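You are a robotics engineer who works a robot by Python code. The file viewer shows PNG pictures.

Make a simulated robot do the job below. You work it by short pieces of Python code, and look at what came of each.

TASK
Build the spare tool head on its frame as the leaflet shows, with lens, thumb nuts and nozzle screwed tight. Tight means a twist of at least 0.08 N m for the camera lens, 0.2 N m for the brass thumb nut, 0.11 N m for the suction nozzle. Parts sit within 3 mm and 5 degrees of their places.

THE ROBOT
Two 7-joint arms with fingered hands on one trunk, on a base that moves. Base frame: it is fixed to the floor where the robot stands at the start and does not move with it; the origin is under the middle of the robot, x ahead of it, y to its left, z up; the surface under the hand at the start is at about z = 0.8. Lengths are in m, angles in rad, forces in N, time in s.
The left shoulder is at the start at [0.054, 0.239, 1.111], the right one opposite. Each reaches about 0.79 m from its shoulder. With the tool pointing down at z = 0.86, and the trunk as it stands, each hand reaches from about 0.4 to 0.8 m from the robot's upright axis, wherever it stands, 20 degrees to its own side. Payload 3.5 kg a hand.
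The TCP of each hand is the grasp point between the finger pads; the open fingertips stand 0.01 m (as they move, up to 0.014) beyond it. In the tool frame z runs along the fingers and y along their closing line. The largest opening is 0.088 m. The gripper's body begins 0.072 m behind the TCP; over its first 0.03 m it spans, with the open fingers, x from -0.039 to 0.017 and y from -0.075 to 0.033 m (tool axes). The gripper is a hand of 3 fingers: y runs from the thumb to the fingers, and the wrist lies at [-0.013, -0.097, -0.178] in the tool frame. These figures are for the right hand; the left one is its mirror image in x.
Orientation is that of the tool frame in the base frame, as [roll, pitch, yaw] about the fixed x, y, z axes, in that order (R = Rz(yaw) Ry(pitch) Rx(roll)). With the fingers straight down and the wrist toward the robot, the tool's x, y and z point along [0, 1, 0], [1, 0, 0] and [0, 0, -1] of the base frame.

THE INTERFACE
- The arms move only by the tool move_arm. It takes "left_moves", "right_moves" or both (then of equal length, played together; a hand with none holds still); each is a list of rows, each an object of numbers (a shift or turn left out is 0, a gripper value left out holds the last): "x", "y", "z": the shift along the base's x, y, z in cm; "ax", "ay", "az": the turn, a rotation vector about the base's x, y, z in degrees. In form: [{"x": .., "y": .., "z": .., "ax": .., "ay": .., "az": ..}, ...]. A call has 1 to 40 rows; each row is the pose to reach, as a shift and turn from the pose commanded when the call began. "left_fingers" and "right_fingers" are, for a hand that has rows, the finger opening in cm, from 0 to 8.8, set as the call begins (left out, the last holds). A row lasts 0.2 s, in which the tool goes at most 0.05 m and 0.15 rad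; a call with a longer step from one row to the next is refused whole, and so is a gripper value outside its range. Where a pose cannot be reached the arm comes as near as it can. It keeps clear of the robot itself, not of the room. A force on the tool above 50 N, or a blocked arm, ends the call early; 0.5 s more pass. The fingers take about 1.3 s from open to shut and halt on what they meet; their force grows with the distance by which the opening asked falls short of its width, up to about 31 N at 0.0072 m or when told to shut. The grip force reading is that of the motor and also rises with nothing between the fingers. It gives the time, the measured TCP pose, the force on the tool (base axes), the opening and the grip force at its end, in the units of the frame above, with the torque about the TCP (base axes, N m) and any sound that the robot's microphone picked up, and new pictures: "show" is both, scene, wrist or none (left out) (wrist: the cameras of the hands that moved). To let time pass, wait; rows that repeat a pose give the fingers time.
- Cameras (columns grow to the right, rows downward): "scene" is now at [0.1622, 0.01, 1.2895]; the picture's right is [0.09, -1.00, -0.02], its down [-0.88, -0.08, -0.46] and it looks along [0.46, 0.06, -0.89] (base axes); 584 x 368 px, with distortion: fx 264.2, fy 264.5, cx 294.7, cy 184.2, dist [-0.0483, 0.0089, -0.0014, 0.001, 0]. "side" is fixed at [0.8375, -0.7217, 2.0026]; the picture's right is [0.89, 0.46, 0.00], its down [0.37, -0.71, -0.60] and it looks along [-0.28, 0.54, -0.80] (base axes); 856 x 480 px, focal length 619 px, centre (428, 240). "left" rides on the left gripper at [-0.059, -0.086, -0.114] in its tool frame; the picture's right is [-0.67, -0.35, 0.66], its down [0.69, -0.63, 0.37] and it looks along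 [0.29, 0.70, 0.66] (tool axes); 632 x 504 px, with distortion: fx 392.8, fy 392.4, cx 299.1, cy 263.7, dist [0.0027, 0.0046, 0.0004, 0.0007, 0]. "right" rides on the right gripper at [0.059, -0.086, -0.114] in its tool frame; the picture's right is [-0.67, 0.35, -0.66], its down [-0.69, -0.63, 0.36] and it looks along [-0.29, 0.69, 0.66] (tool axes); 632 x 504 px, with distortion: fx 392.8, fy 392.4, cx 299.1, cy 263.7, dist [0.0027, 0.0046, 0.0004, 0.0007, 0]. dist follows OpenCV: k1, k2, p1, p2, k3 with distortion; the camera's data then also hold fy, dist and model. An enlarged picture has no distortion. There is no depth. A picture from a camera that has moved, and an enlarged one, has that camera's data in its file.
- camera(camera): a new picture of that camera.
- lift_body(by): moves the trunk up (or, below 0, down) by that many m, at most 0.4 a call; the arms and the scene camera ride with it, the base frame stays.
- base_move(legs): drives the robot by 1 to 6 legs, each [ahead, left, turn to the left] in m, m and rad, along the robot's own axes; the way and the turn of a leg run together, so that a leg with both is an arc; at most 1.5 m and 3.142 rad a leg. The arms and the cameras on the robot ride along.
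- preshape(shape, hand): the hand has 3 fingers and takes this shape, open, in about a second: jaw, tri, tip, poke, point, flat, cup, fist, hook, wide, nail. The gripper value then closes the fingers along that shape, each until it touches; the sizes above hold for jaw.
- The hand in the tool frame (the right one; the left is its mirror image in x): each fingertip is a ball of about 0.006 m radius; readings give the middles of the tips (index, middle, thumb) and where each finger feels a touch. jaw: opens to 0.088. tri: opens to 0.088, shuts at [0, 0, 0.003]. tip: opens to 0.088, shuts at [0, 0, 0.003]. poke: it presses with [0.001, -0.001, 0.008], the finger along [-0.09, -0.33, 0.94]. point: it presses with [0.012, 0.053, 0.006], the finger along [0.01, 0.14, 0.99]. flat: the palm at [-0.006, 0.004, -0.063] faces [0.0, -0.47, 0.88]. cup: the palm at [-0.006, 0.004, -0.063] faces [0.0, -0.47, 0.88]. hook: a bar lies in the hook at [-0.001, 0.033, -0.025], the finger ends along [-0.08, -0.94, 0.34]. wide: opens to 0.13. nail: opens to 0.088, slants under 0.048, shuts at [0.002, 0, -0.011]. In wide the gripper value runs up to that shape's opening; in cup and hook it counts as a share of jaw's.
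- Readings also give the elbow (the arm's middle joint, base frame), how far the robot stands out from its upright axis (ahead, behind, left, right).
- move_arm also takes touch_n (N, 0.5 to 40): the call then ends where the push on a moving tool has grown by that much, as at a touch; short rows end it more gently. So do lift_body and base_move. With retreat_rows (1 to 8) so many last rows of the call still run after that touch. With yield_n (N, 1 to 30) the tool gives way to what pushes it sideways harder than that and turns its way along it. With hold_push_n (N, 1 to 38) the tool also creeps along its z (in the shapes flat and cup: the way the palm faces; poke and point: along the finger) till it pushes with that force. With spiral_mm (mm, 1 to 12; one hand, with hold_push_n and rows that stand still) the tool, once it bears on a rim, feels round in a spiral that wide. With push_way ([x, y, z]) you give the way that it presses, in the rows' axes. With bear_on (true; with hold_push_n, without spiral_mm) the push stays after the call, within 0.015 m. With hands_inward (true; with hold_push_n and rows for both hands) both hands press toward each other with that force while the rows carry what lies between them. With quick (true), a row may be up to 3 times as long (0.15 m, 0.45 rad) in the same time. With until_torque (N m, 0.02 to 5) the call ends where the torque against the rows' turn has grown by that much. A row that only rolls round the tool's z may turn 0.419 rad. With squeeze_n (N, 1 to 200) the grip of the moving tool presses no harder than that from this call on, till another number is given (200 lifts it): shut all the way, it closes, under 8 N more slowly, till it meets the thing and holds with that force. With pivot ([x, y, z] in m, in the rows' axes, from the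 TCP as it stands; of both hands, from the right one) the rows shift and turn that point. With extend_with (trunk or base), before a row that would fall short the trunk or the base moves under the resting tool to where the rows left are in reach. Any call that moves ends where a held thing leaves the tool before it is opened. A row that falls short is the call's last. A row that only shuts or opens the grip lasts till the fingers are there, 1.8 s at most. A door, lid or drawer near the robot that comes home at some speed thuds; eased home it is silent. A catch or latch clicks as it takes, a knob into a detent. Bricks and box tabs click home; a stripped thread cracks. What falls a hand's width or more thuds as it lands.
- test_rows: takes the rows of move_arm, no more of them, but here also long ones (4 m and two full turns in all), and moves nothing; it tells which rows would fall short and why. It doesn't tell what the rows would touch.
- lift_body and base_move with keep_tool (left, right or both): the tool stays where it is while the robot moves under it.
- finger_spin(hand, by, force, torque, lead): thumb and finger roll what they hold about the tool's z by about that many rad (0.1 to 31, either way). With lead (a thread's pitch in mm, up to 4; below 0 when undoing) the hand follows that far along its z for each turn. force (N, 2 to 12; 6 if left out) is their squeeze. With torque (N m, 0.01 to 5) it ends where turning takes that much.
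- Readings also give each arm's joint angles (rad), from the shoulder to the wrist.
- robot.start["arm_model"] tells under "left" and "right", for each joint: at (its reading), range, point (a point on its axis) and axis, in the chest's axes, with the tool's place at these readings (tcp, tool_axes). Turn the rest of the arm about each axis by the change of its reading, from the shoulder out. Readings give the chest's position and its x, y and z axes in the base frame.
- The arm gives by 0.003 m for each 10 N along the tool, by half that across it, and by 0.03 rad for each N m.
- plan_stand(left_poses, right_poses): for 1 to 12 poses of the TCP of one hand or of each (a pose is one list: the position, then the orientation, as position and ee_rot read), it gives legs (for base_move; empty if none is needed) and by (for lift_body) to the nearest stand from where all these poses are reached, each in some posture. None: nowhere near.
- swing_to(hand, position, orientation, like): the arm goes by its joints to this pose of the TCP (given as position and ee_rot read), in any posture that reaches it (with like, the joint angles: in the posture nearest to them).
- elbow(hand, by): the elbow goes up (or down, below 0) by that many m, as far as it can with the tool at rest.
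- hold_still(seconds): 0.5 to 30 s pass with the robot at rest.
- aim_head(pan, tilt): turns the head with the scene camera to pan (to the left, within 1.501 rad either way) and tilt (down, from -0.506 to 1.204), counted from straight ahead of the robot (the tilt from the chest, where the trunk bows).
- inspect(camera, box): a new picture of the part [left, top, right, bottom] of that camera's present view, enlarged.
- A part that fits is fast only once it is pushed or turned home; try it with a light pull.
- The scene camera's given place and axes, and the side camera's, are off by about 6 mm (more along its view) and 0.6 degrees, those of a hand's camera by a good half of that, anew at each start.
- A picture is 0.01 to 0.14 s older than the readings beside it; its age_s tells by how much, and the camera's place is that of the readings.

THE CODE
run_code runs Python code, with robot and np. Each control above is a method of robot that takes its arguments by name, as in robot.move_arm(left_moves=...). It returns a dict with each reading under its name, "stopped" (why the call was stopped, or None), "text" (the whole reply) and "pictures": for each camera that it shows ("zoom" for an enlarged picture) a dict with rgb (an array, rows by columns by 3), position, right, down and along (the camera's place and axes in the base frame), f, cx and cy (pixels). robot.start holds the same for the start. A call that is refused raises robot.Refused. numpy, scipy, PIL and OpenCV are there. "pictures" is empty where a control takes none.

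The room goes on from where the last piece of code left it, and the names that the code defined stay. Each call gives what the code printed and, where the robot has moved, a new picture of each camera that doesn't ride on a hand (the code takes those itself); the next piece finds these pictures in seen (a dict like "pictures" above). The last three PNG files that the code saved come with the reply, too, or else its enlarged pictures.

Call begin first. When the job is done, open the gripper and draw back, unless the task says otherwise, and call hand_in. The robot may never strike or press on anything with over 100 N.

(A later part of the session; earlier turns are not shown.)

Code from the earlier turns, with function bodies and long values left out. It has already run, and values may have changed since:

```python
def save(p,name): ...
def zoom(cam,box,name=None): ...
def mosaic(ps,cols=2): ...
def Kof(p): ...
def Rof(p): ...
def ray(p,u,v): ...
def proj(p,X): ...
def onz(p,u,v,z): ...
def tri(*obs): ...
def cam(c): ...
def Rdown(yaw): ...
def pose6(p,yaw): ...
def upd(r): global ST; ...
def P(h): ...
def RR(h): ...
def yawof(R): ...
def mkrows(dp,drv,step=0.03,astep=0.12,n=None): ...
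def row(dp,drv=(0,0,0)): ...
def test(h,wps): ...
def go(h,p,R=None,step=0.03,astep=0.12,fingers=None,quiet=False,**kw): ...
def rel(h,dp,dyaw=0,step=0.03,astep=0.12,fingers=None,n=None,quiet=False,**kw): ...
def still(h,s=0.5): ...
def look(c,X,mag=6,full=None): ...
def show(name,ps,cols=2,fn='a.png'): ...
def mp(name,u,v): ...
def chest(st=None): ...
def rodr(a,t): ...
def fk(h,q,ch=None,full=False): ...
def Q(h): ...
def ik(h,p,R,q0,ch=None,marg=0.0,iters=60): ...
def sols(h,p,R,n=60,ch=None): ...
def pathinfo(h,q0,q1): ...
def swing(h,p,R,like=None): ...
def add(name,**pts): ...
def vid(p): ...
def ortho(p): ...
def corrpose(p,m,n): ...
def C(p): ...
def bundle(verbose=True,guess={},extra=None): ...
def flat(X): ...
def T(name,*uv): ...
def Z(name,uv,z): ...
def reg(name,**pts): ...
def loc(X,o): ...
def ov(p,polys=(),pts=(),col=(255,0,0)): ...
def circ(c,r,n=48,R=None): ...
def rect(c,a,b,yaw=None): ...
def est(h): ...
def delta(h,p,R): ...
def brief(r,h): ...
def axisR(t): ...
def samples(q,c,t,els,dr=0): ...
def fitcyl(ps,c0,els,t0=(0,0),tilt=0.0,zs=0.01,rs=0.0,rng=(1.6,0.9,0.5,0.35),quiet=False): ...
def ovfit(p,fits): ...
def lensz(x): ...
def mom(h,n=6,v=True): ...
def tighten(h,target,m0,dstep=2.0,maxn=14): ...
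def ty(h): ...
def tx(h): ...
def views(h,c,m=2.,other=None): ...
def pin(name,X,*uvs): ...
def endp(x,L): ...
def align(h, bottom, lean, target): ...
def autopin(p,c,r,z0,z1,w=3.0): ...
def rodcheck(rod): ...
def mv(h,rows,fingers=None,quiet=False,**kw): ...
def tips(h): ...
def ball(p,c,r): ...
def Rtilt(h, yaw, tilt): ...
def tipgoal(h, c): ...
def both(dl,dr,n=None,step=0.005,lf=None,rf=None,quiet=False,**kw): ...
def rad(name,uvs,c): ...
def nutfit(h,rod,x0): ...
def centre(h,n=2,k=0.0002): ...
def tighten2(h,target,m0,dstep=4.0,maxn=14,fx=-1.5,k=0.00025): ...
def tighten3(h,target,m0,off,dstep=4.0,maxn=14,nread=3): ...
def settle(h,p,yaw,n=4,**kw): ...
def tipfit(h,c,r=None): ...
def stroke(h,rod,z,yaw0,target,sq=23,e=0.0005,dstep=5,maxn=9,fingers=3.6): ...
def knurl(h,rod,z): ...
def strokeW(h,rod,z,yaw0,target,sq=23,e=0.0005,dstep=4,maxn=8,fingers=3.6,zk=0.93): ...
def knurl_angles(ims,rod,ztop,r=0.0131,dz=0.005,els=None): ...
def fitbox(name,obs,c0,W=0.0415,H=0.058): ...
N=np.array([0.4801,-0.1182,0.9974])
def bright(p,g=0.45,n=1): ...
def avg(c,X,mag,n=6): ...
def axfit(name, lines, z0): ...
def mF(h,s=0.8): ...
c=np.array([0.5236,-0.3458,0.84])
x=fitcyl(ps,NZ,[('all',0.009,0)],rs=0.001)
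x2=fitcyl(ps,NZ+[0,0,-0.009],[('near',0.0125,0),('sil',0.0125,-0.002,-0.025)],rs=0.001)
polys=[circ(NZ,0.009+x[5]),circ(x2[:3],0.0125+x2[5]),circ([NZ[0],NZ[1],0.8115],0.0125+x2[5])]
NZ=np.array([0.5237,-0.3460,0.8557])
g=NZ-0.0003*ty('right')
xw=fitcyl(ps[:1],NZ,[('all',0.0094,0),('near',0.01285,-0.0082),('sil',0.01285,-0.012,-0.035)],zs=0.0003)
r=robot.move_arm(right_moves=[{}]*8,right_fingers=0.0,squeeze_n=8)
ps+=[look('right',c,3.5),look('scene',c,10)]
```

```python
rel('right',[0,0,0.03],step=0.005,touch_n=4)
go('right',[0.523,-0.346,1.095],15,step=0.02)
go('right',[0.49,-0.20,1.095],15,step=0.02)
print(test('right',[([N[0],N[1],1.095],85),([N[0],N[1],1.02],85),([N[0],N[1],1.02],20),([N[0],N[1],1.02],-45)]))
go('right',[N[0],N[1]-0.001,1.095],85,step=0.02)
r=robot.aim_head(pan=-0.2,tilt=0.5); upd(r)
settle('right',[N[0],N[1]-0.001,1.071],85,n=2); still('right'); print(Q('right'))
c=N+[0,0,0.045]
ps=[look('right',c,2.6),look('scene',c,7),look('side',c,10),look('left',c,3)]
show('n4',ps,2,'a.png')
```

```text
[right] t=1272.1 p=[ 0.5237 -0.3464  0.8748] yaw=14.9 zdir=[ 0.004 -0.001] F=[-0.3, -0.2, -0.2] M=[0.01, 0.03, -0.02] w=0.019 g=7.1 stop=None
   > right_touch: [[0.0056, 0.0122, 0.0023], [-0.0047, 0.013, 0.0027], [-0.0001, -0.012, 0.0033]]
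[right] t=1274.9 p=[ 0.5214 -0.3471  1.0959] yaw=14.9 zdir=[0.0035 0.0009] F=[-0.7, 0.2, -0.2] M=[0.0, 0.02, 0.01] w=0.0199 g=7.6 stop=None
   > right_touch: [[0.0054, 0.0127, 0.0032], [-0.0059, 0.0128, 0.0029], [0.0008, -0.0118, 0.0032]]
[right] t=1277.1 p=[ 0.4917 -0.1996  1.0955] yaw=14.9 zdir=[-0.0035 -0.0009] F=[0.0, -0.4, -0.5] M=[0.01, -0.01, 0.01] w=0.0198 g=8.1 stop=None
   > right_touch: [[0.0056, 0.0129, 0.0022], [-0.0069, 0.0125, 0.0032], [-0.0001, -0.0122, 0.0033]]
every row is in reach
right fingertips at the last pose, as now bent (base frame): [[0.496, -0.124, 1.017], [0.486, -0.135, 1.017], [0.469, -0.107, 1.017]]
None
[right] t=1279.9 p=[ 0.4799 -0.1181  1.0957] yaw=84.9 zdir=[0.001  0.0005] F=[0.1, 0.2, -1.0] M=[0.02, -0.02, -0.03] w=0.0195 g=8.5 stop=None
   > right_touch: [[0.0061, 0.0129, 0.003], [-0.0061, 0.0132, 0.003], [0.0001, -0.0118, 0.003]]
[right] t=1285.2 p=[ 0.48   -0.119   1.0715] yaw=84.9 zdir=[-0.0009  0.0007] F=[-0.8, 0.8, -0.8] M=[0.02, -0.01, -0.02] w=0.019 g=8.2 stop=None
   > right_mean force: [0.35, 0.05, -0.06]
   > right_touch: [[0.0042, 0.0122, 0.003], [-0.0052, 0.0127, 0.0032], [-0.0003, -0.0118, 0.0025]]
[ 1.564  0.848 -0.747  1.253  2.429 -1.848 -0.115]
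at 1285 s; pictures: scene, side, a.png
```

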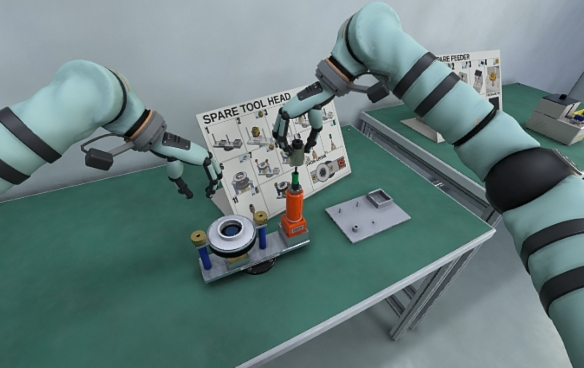

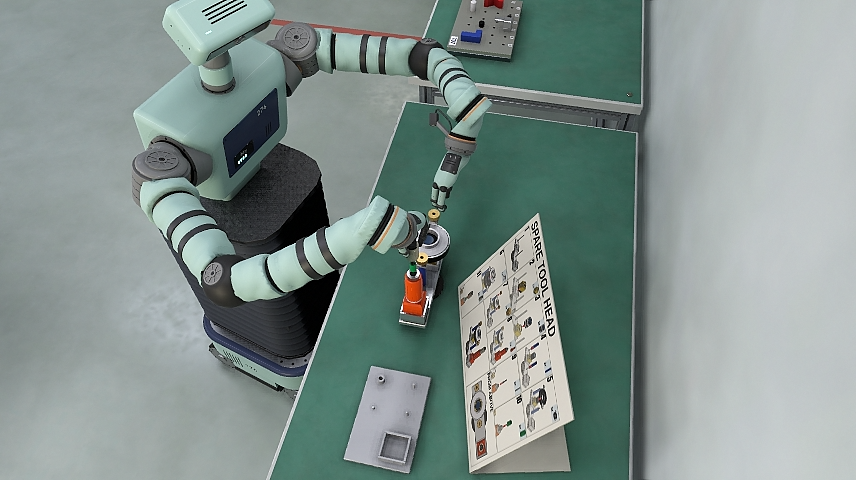

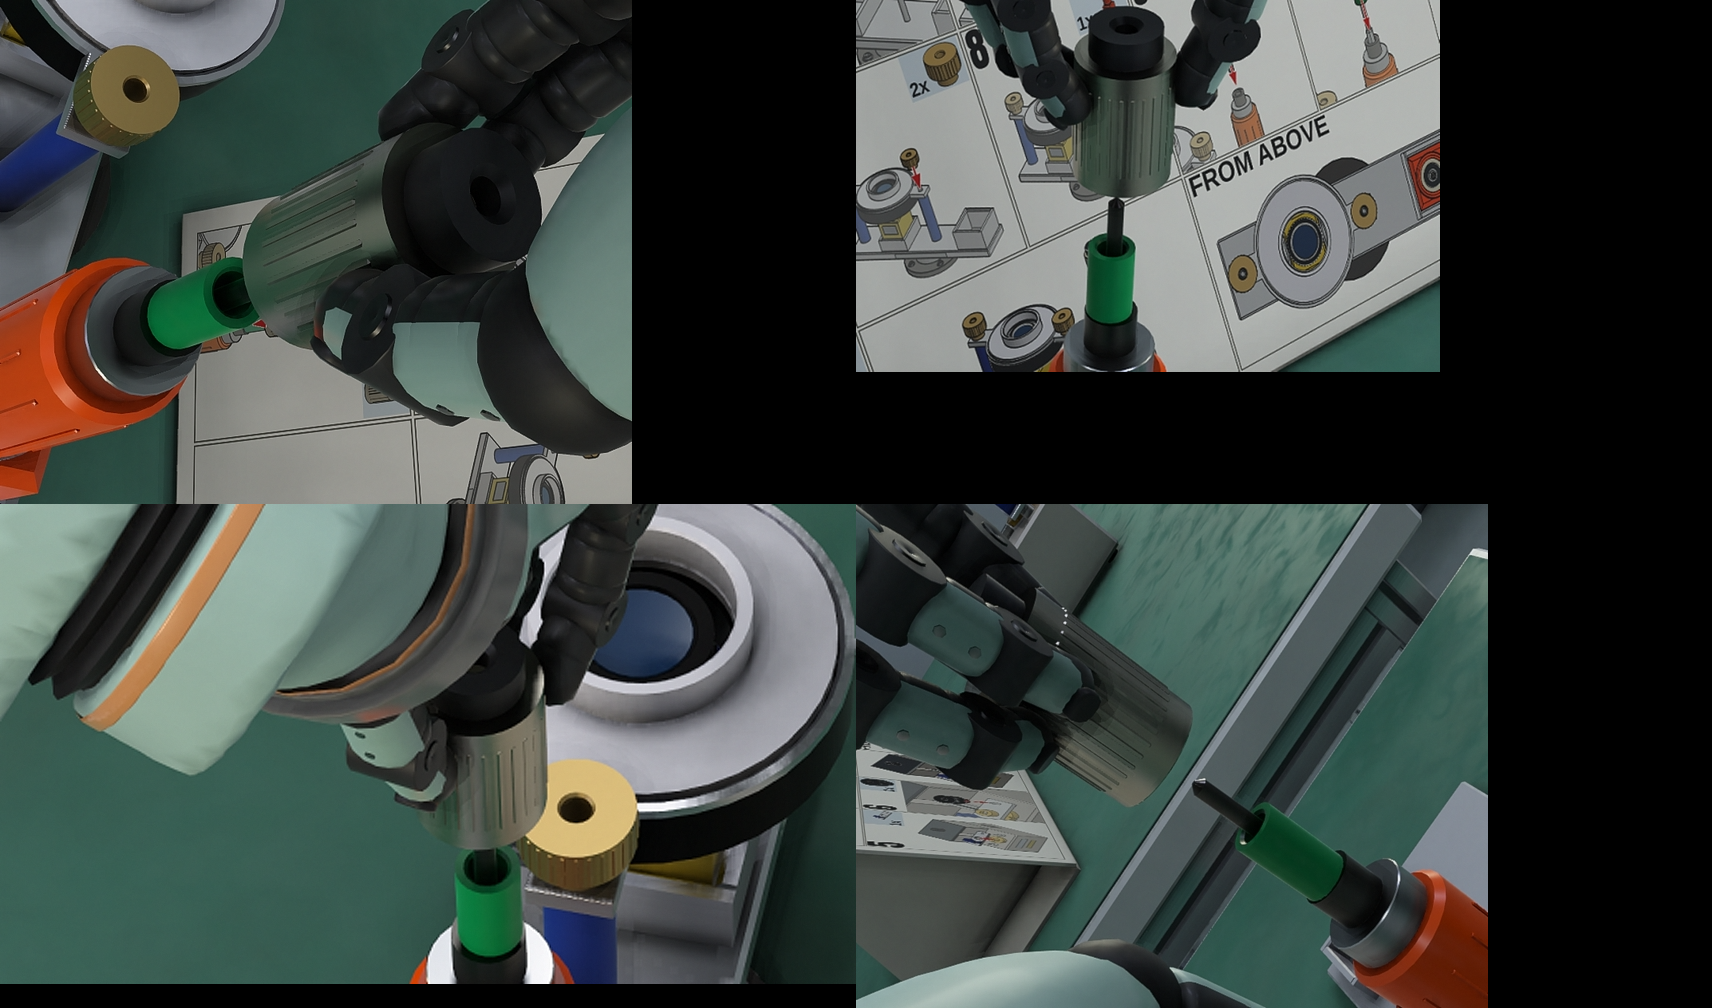

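```python
ST_=T('n4',(231,288),(1112,246),(487,869),(1254,824)); print((ST_-N)*1000)
pin('n4',ST_,(231,288),(1112,246),(487,869),(1254,824))
xs=fitcyl(ps,ST_,[('sil',0.0063,-0.003,-0.02)],tilt=0.03,zs=1e-4)
NOZ=[('near',0.01285,0),('sil',0.01285,0.001,0.018),('near',0.01285,0.036),('all',0.0094,0.0442)]
x=fitcyl(ps,ST_+[0,0,0.025],NOZ,tilt=0.05,rng=(2.5,1.2,0.6,0.35)); print((x[:3]-ST_)*1000)
show('n5',[ovfit(p,[(x,NOZ)]) for p in ps],2,'a.png')
```

```text
[ 0.4801 -0.1178  1.0185] [1.4 0.5 0.5 0.5]
[-0.0137  0.3941 21.1024]
pin right [-1.52  0.1 ] mm
pin scene [-0.34 -0.43] mm
pin side [ 0.46 -0.14] mm
pin left [-0.53  0.1 ] mm
fit [ 0.4809 -0.1182  1.0185] lean deg [-0.  -0.6] dr mm -0.00 inliers 61 / 85
fit [ 0.4809 -0.12    1.044 ] lean deg [-1.6  2. ] dr mm 0.00 inliers 160 / 214
[ 0.8143 -2.163  25.4682]
at 1285 s; pictures: a.png
```

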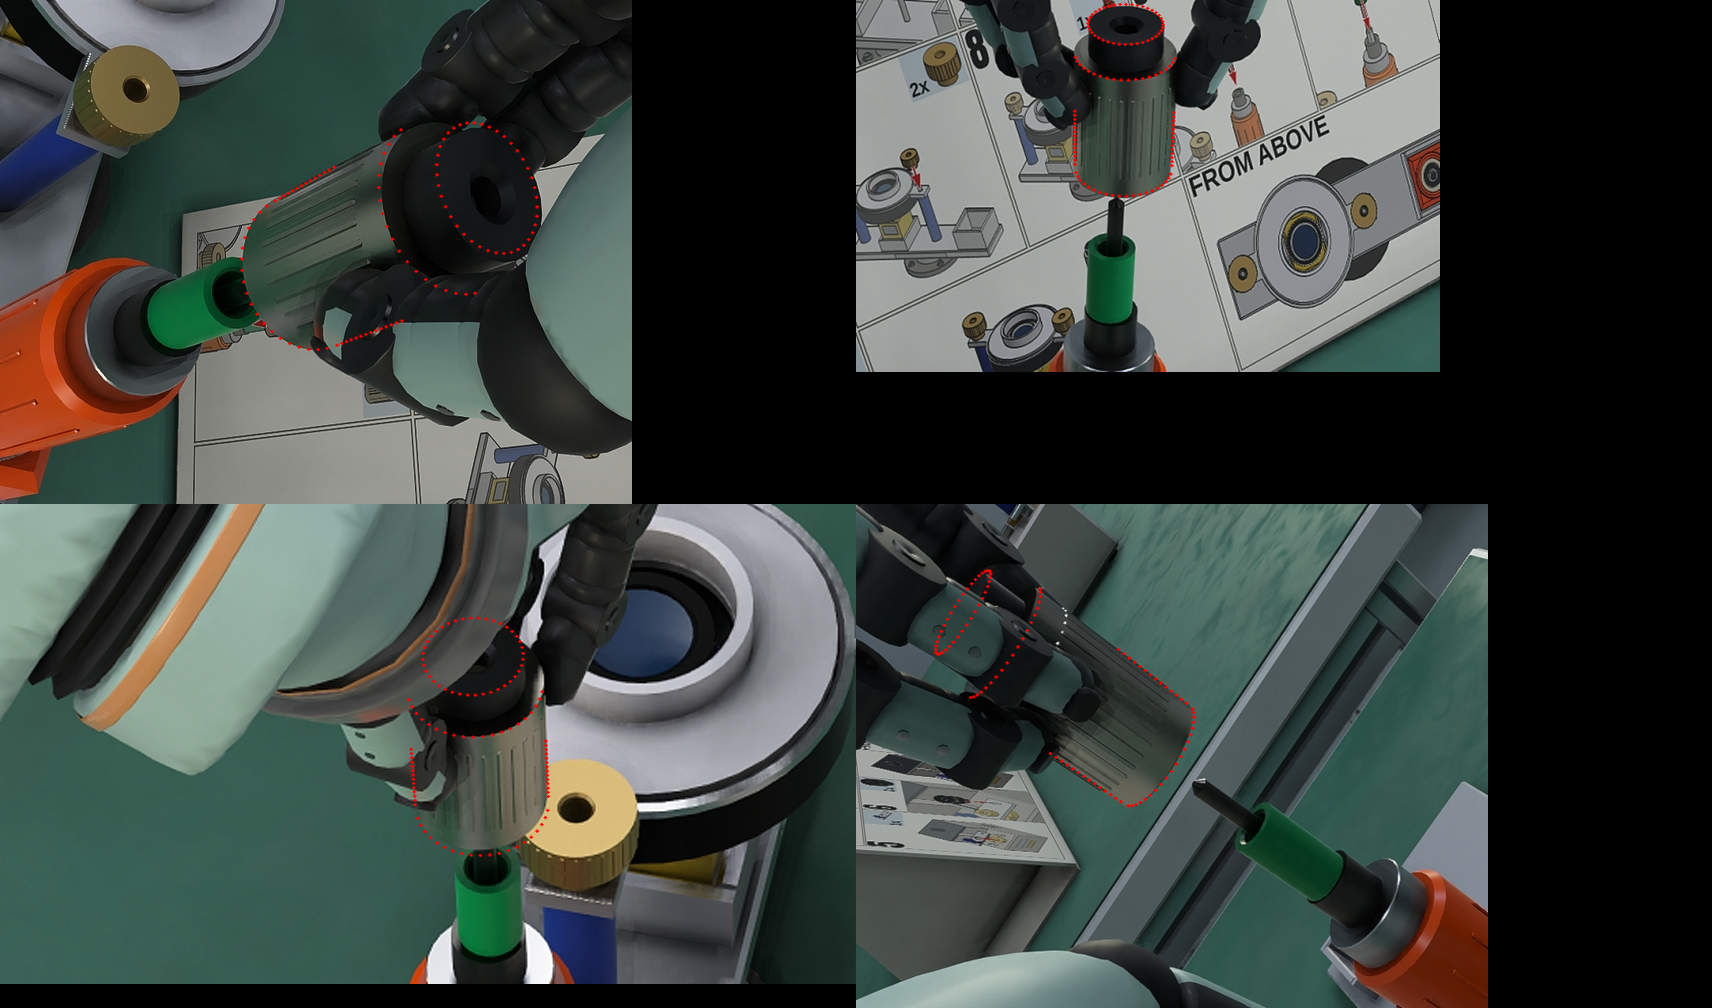

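```python
NOZ=[('near',0.01285,0),('sil',0.01285,0.001,0.018),('near',0.01285,0.035),('all',0.0094,0.0432)]
x=fitcyl(ps,x[:3]+[0,0,0.0008],NOZ,tilt=0.05,t0=x[3:5]*0.5); print((x[:3]-ST_)*1000)
tgt=np.array([ST_[0]+0.0003,ST_[1]-0.0002,x[2]-0.004])
r=align('right',x[:3],x[3:5]*0.9,tgt)
r=rel('right',[0,0,ST_[2]+0.0045-tgt[2]],step=0.002,touch_n=2)
c=N+[0,0,0.032]
ps=[look('right',c,2.6),look('scene',c,7),look('side',c,10),look('left',c,3)]
show('n6',ps,2,'a.png')
```

```text
fit [ 0.4807 -0.12    1.0443] lean deg [-0.5  1.8] dr mm 0.00 inliers 180 / 204
[ 0.6063 -2.2258 25.7481]
[right] t=1285.9 p=[ 0.4795 -0.117   1.0672] yaw=84.9 zdir=[-0.0058  0.0252] F=[0.4, 0.1, -0.9] M=[0.01, -0.01, 0.05] w=0.019 g=8.0 stop=None
   > right_touch: [[0.0048, 0.0124, 0.0034], [-0.0063, 0.0133, 0.0024], [-0.0008, -0.0115, 0.0026]]
[right] t=1288.2 p=[ 0.48   -0.118   1.0495] yaw=84.8 zdir=[-0.0077  0.0254] F=[-0.3, -0.9, 0.6] M=[0.02, 0.03, -0.02] w=0.019 g=7.9 stop=None
   > right_touch: [[0.0047, 0.0128, 0.0037], [-0.0058, 0.0131, 0.0035], [-0.0002, -0.0117, 0.0025]]
at 1288 s; pictures: scene, side, a.png
```

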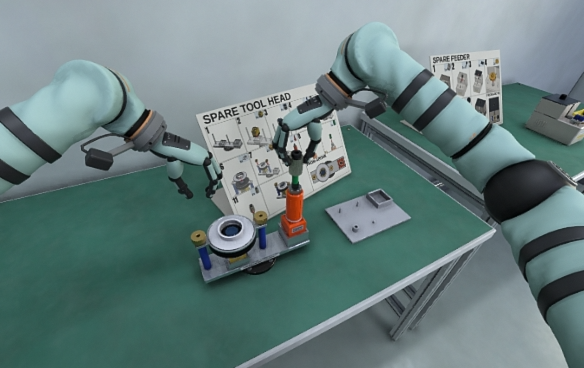

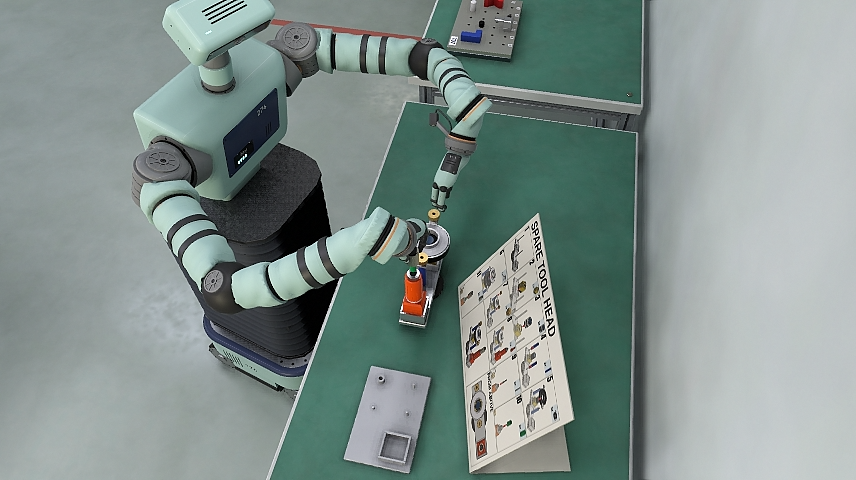

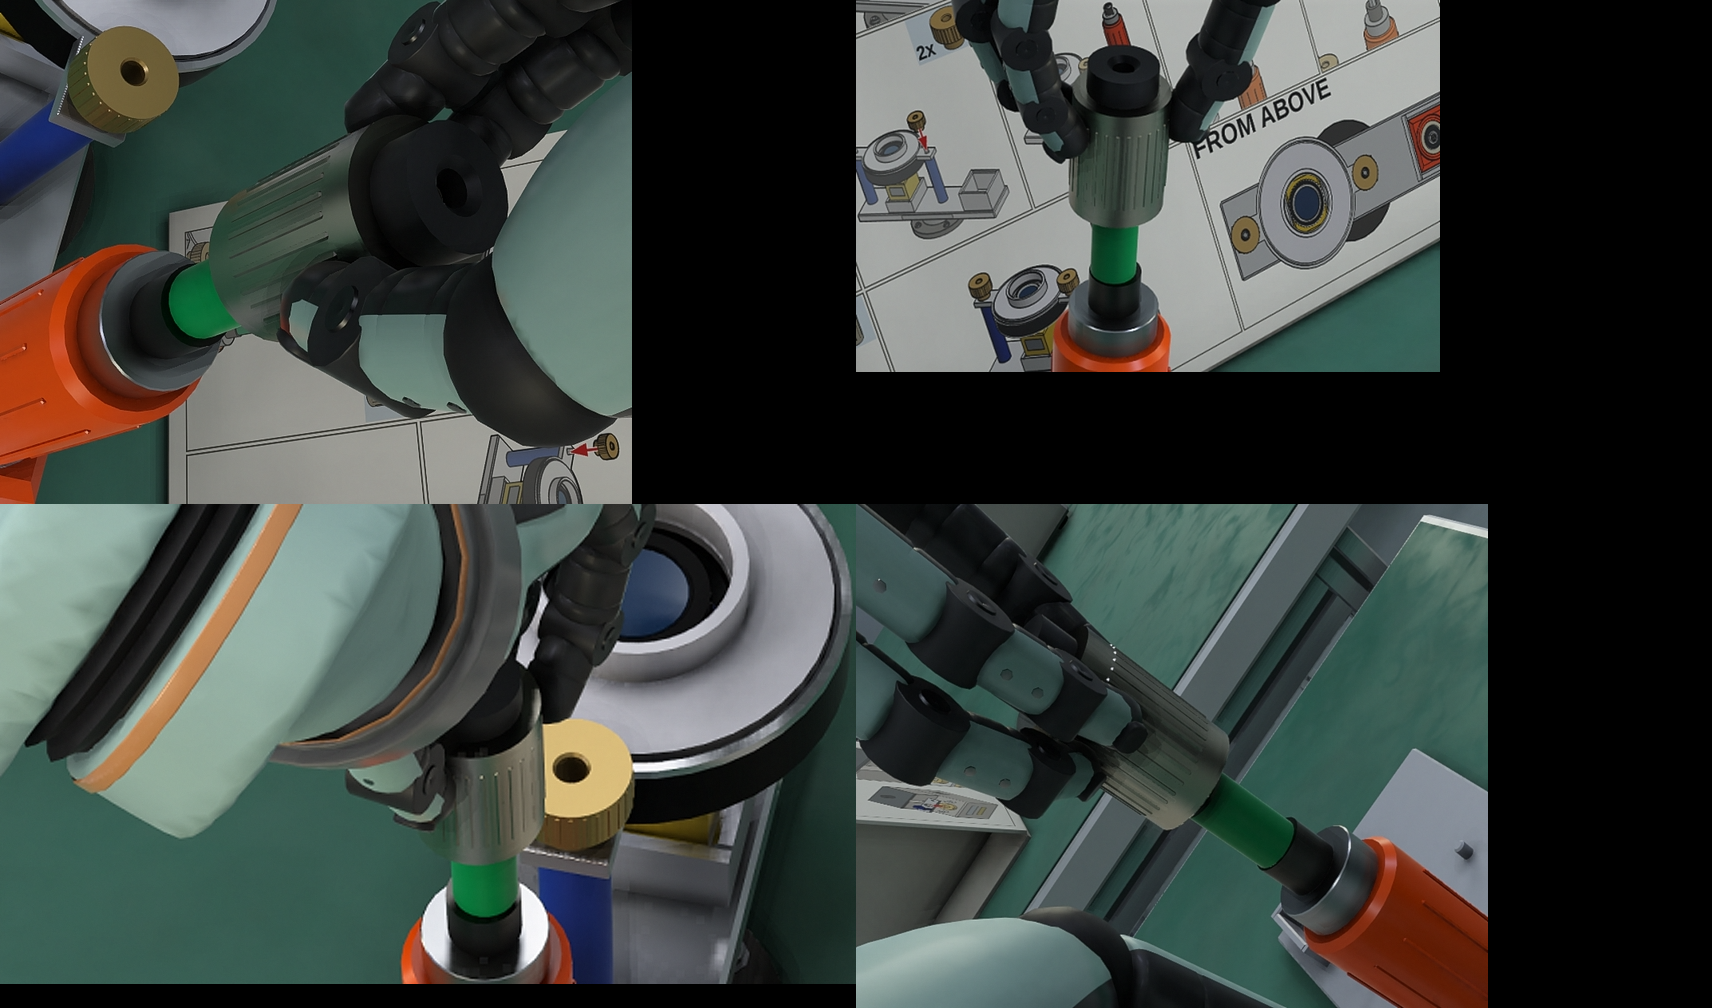

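```python
SC=np.array([ST_[0],ST_[1],ST_[2]])
print([autopin(p,SC,0.0063,-0.020,-0.011,w=2.5) for p in ps])
x=fitcyl(ps,ST_+[0,0,0.0045],NOZ,tilt=0.04,rng=(2.0,1.0,0.5,0.35)); print((x[:3]-ST_)*1000)
SL2=[('sil',0.0063,-0.020,-0.011)]
show('n7',[ovfit(p,[(x,NOZ),(np.r_[SC,0,0,0],SL2)]) for p in ps],2,'a.png')
```

```text
[np.float64(-0.45), np.float64(-0.42), np.float64(0.29), np.float64(-0.95)]
fit [ 0.4786 -0.1169  1.0228] lean deg [ 0.2 -1.5] dr mm 0.00 inliers 129 / 185
[-1.4782  0.9403  4.2879]
at 1288 s; pictures: a.png
```

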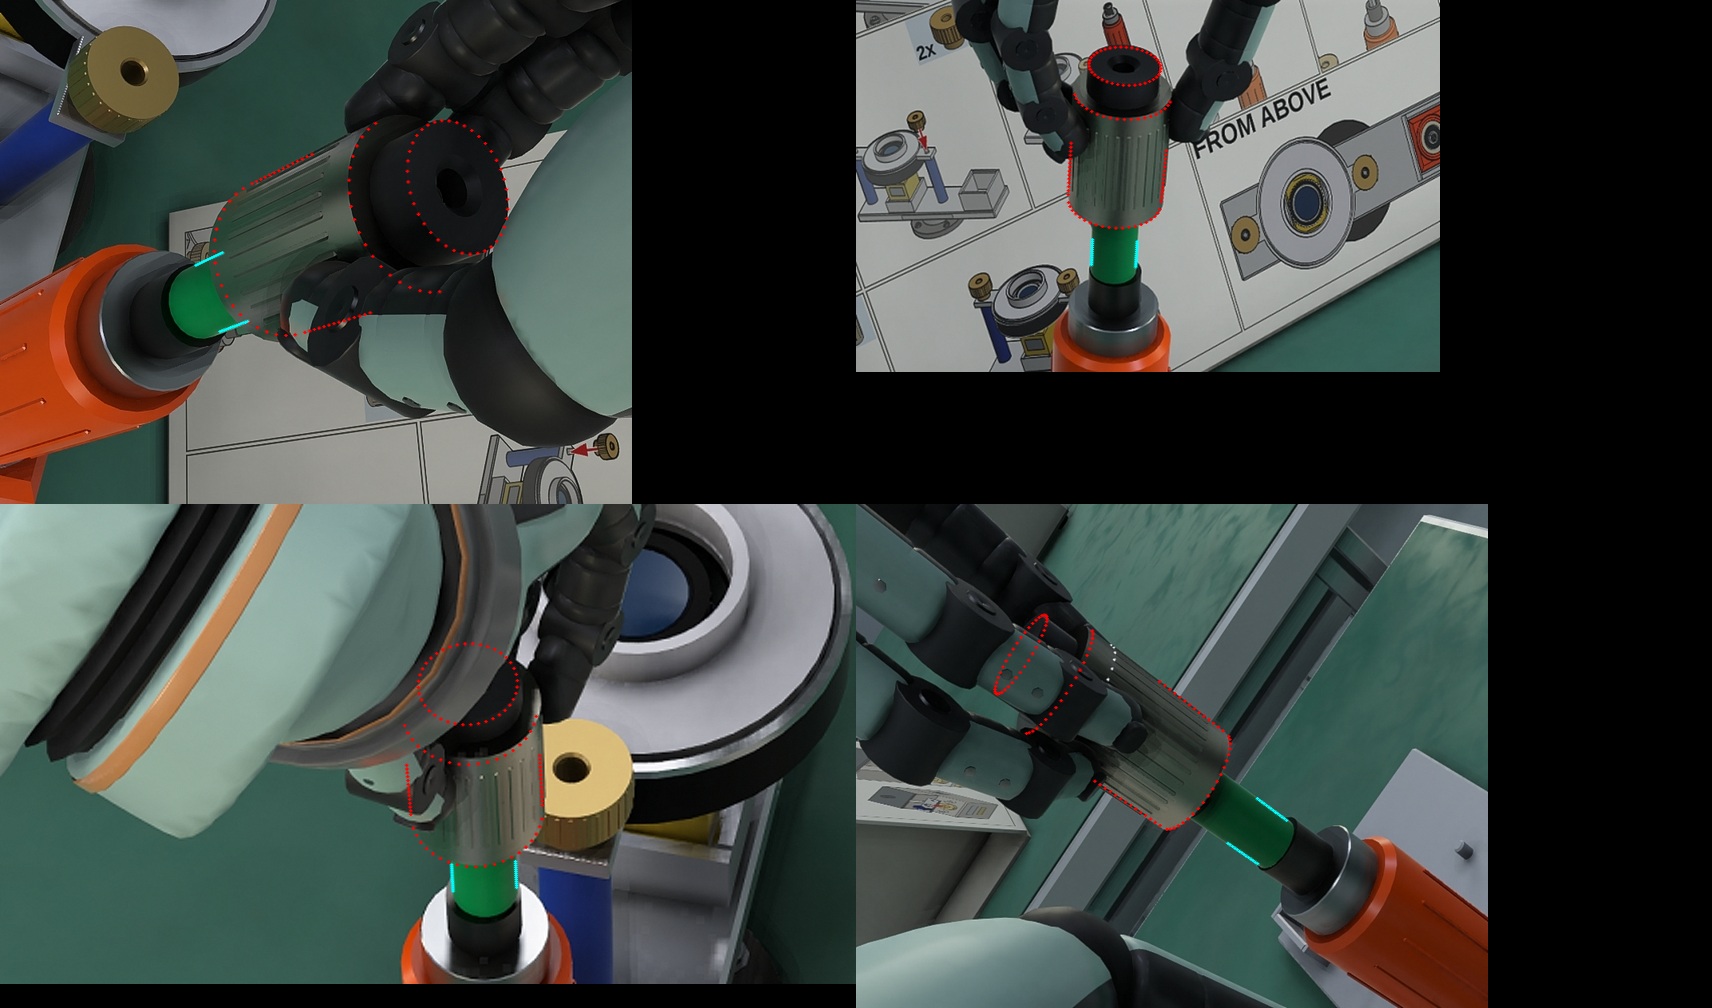

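```python
rel('right',[0.0011,-0.0002,0],quiet=True)
r=rel('right',[0,0,-0.02],step=0.0012,touch_n=2)
still('right')
c=N+[0,0,0.018]
ps=[look('right',c,2.6),look('scene',c,7),look('side',c,10),look('left',c,3)]
show('n8',ps,2,'a.png')
```

```text
[right] t=1292.3 p=[ 0.4798 -0.1191  1.0294] yaw=84.9 zdir=[-0.0058  0.0252] F=[0.8, 0.3, -0.4] M=[-0.03, -0.03, -0.02] w=0.0196 g=7.7 stop=None
   > right_touch: [[0.0063, 0.0123, 0.0038], [-0.0064, 0.0125, 0.0034], [0.0011, -0.0128, 0.0028]]
[right] t=1292.8 p=[ 0.4798 -0.119   1.0294] yaw=84.9 zdir=[-0.0058  0.0252] F=[0.8, 0.3, -0.8] M=[0.01, 0.0, 0.01] w=0.0196 g=7.6 stop=None
   > right_mean force: [-0.24, -0.09, 0.03]
   > right_touch: [[0.0062, 0.0116, 0.0029], [-0.0059, 0.0127, 0.0028], [0.0013, -0.012, 0.0035]]
at 1293 s; pictures: scene, side, a.png
```

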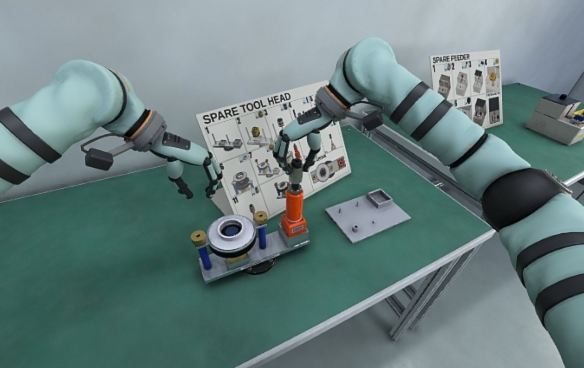

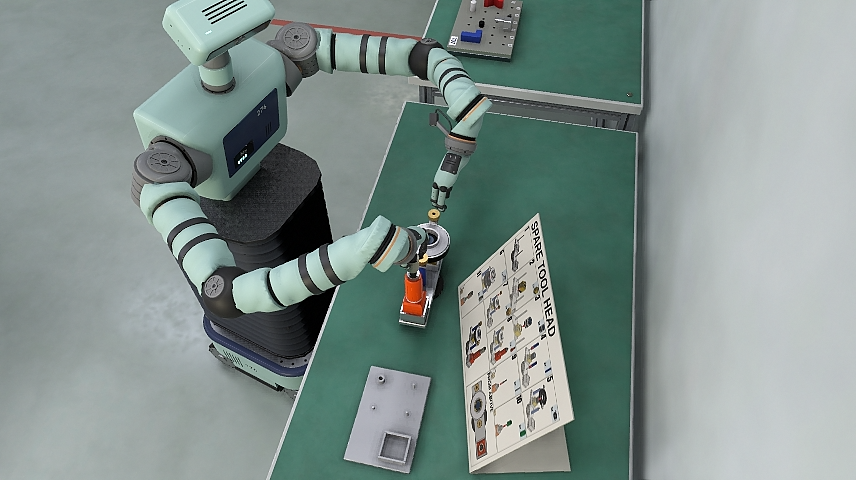

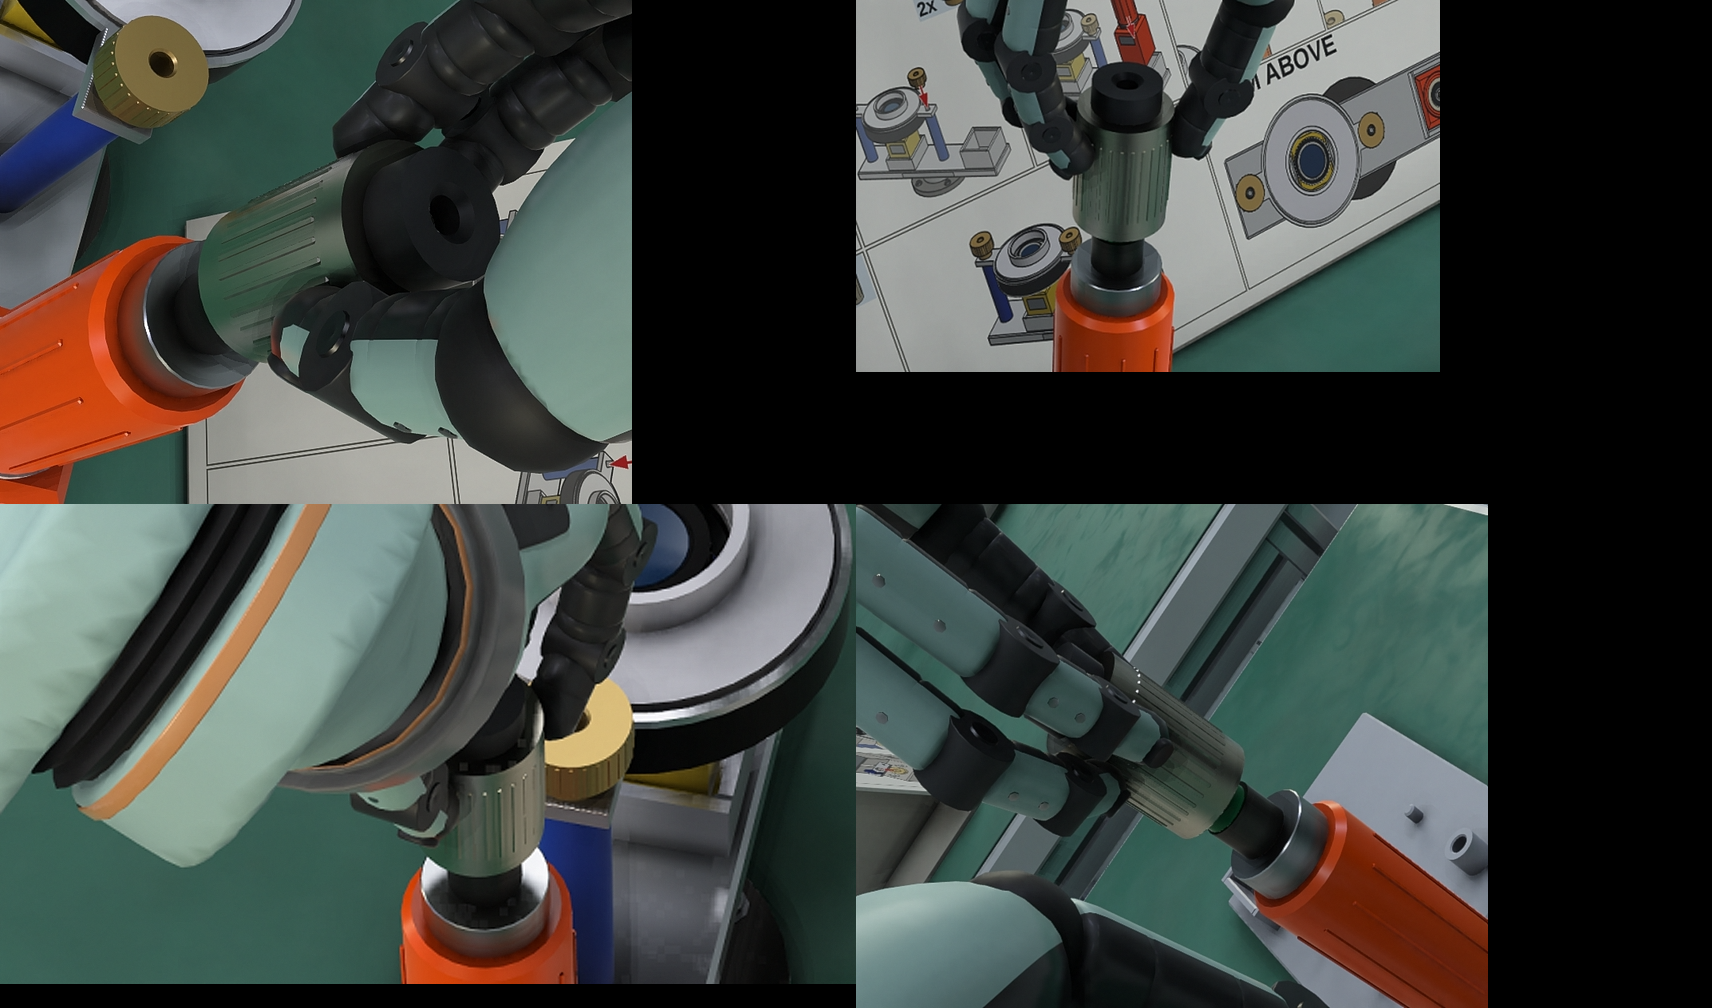

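```python
r=rel('right',[0,0.0003,-0.018],step=0.001,touch_n=2.5)
still('right')
c=N+[0,0,0.012]
ps=[look('right',c,2.6),look('scene',c,8),look('side',c,10),look('left',c,4)]
show('n8',ps,2,'a.png')
```

```text
[right] t=1297.1 p=[ 0.4806 -0.1179  1.0156] yaw=84.9 zdir=[-0.0058  0.0252] F=[0.4, -0.9, 1.1] M=[0.01, -0.03, -0.01] w=0.02 g=7.7 stop=stopped in row 19 (right hand): the force on the tool changed by as much as was asked; the commanded pose now lies on the row's line, as far along as the tool got
   > right_touch: [[0.0063, 0.0118, 0.0029], [-0.0057, 0.014, 0.0024], [0.0015, -0.0118, 0.0025]]
[right] t=1297.7 p=[ 0.4803 -0.118   1.0155] yaw=84.9 zdir=[-0.0058  0.0252] F=[0.0, -0.3, 1.4] M=[-0.04, -0.01, 0.01] w=0.02 g=7.4 stop=None
   > right_mean force: [0.05, -0.72, 1.56]
   > right_touch: [[0.0054, 0.012, 0.0032], [-0.0062, 0.013, 0.0029], [0.0011, -0.0124, 0.003]]
at 1298 s; pictures: scene, side, a.png
```

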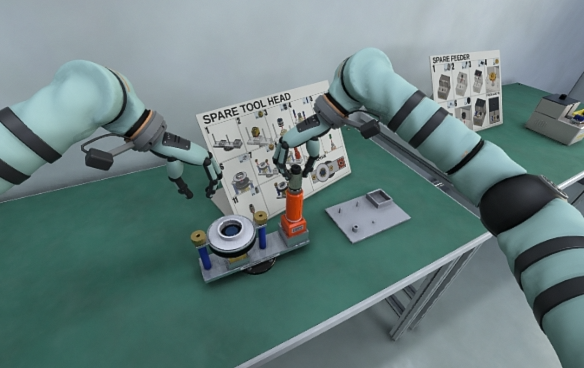

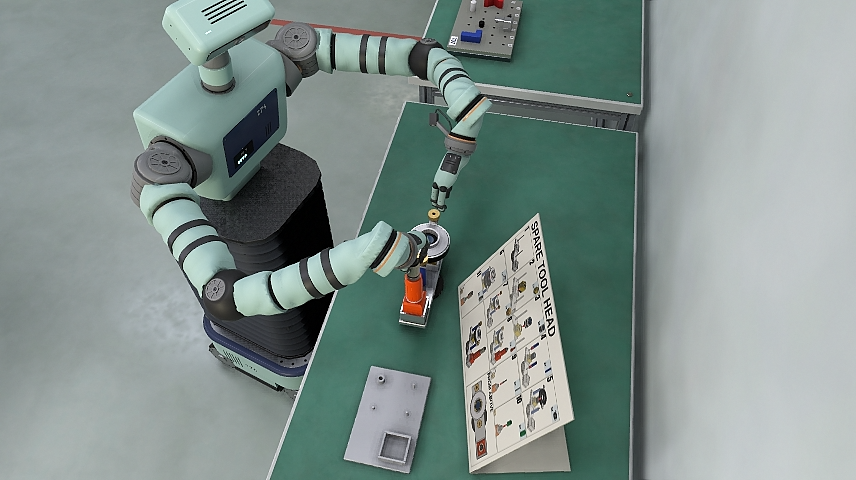

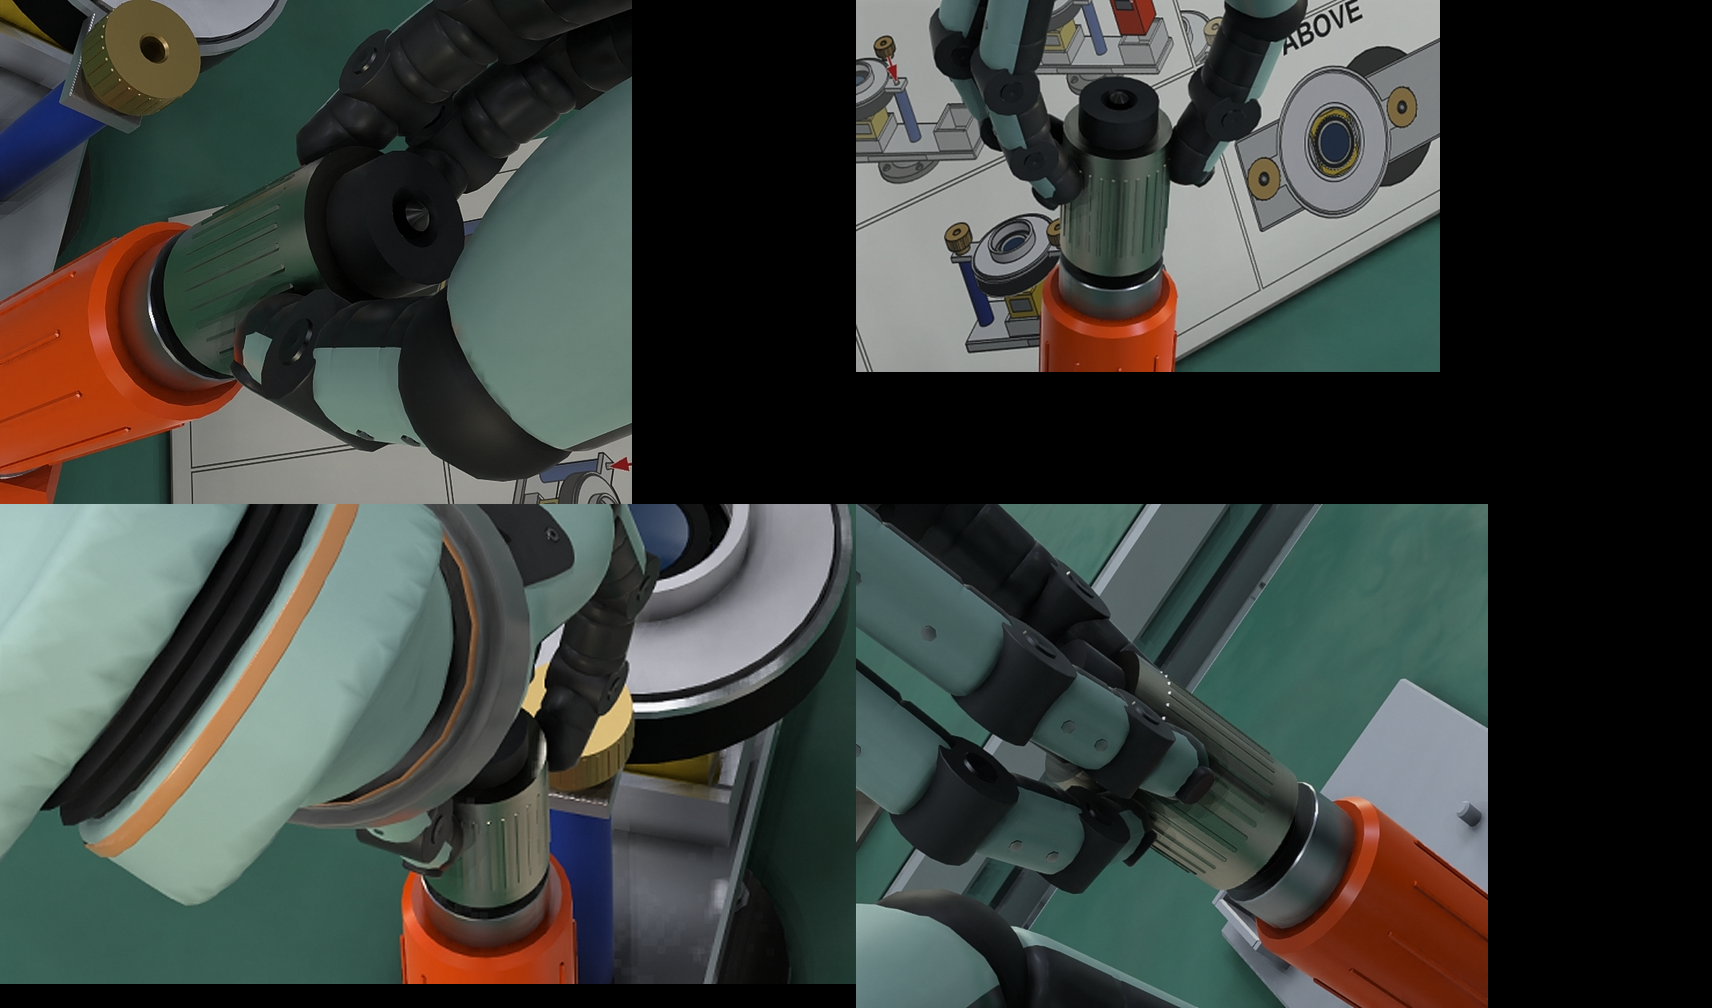

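```python
m0=mom('right',4)
r=rel('right',[0,0,0],dyaw=-60,astep=0.07,hold_push_n=3,until_torque=0.1,quiet=True); brief(r,'right'); print(Q('right'))
if not r['stopped']:
    r=rel('right',[0,0,0],dyaw=-60,astep=0.07,hold_push_n=3,until_torque=0.1,quiet=True); brief(r,'right'); print(Q('right'))
mom('right',4); still('right')
ps=[look('right',c,2.6),look('scene',c,8),look('side',c,10),look('left',c,4)]
show('n8',ps,2,'a.png')
```

```text
yaw 84.9 mean M [-0.01  -0.002  0.003] F [-0.1 -0.7  1.3]
[right] t=1303.2 p=[ 0.4802 -0.1179  1.0146] yaw=25.0 zdir=[0.0208 0.023 ] F=[-0.5, 0.0, 2.2] M=[-0.04, 0.01, -0.01] w=0.0195 g=8.1 stop=None
   > right_touch: [[0.0049, 0.0119, 0.003], [-0.0066, 0.0118, 0.0033], [0.0013, -0.0126, 0.0031]]
[ 1.482  1.011 -0.932  1.778  1.641 -1.489  1.103]
[right] t=1306.6 p=[ 0.4807 -0.1176  1.0144] yaw=-34.8 zdir=[ 0.0239 -0.0069] F=[0.1, 0.4, 2.8] M=[-0.02, -0.02, 0.02] w=0.0189 g=8.2 stop=None
   > right_touch: [[0.0052, 0.0125, 0.0035], [-0.0047, 0.0134, 0.0031], [-0.0013, -0.0116, 0.0027]]
[ 1.841  0.84  -1.353  1.682  1.861 -2.117  2.532]
  yaw -34.7 mean M [0.022 0.    0.022] F [-0.1  0.8  2.4]
[right] t=1309.2 p=[ 0.4805 -0.1179  1.0144] yaw=-34.7 zdir=[ 0.024  -0.0068] F=[0.1, 1.1, 2.3] M=[0.02, 0.02, -0.01] w=0.0196 g=8.0 stop=None
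   > right_mean force: [-0.54, 0.62, 1.72]
   > right_touch: [[0.0052, 0.0128, 0.0032], [-0.0048, 0.0121, 0.0028], [0.0014, -0.0123, 0.003]]
at 1309 s; pictures: scene, side, a.png
```

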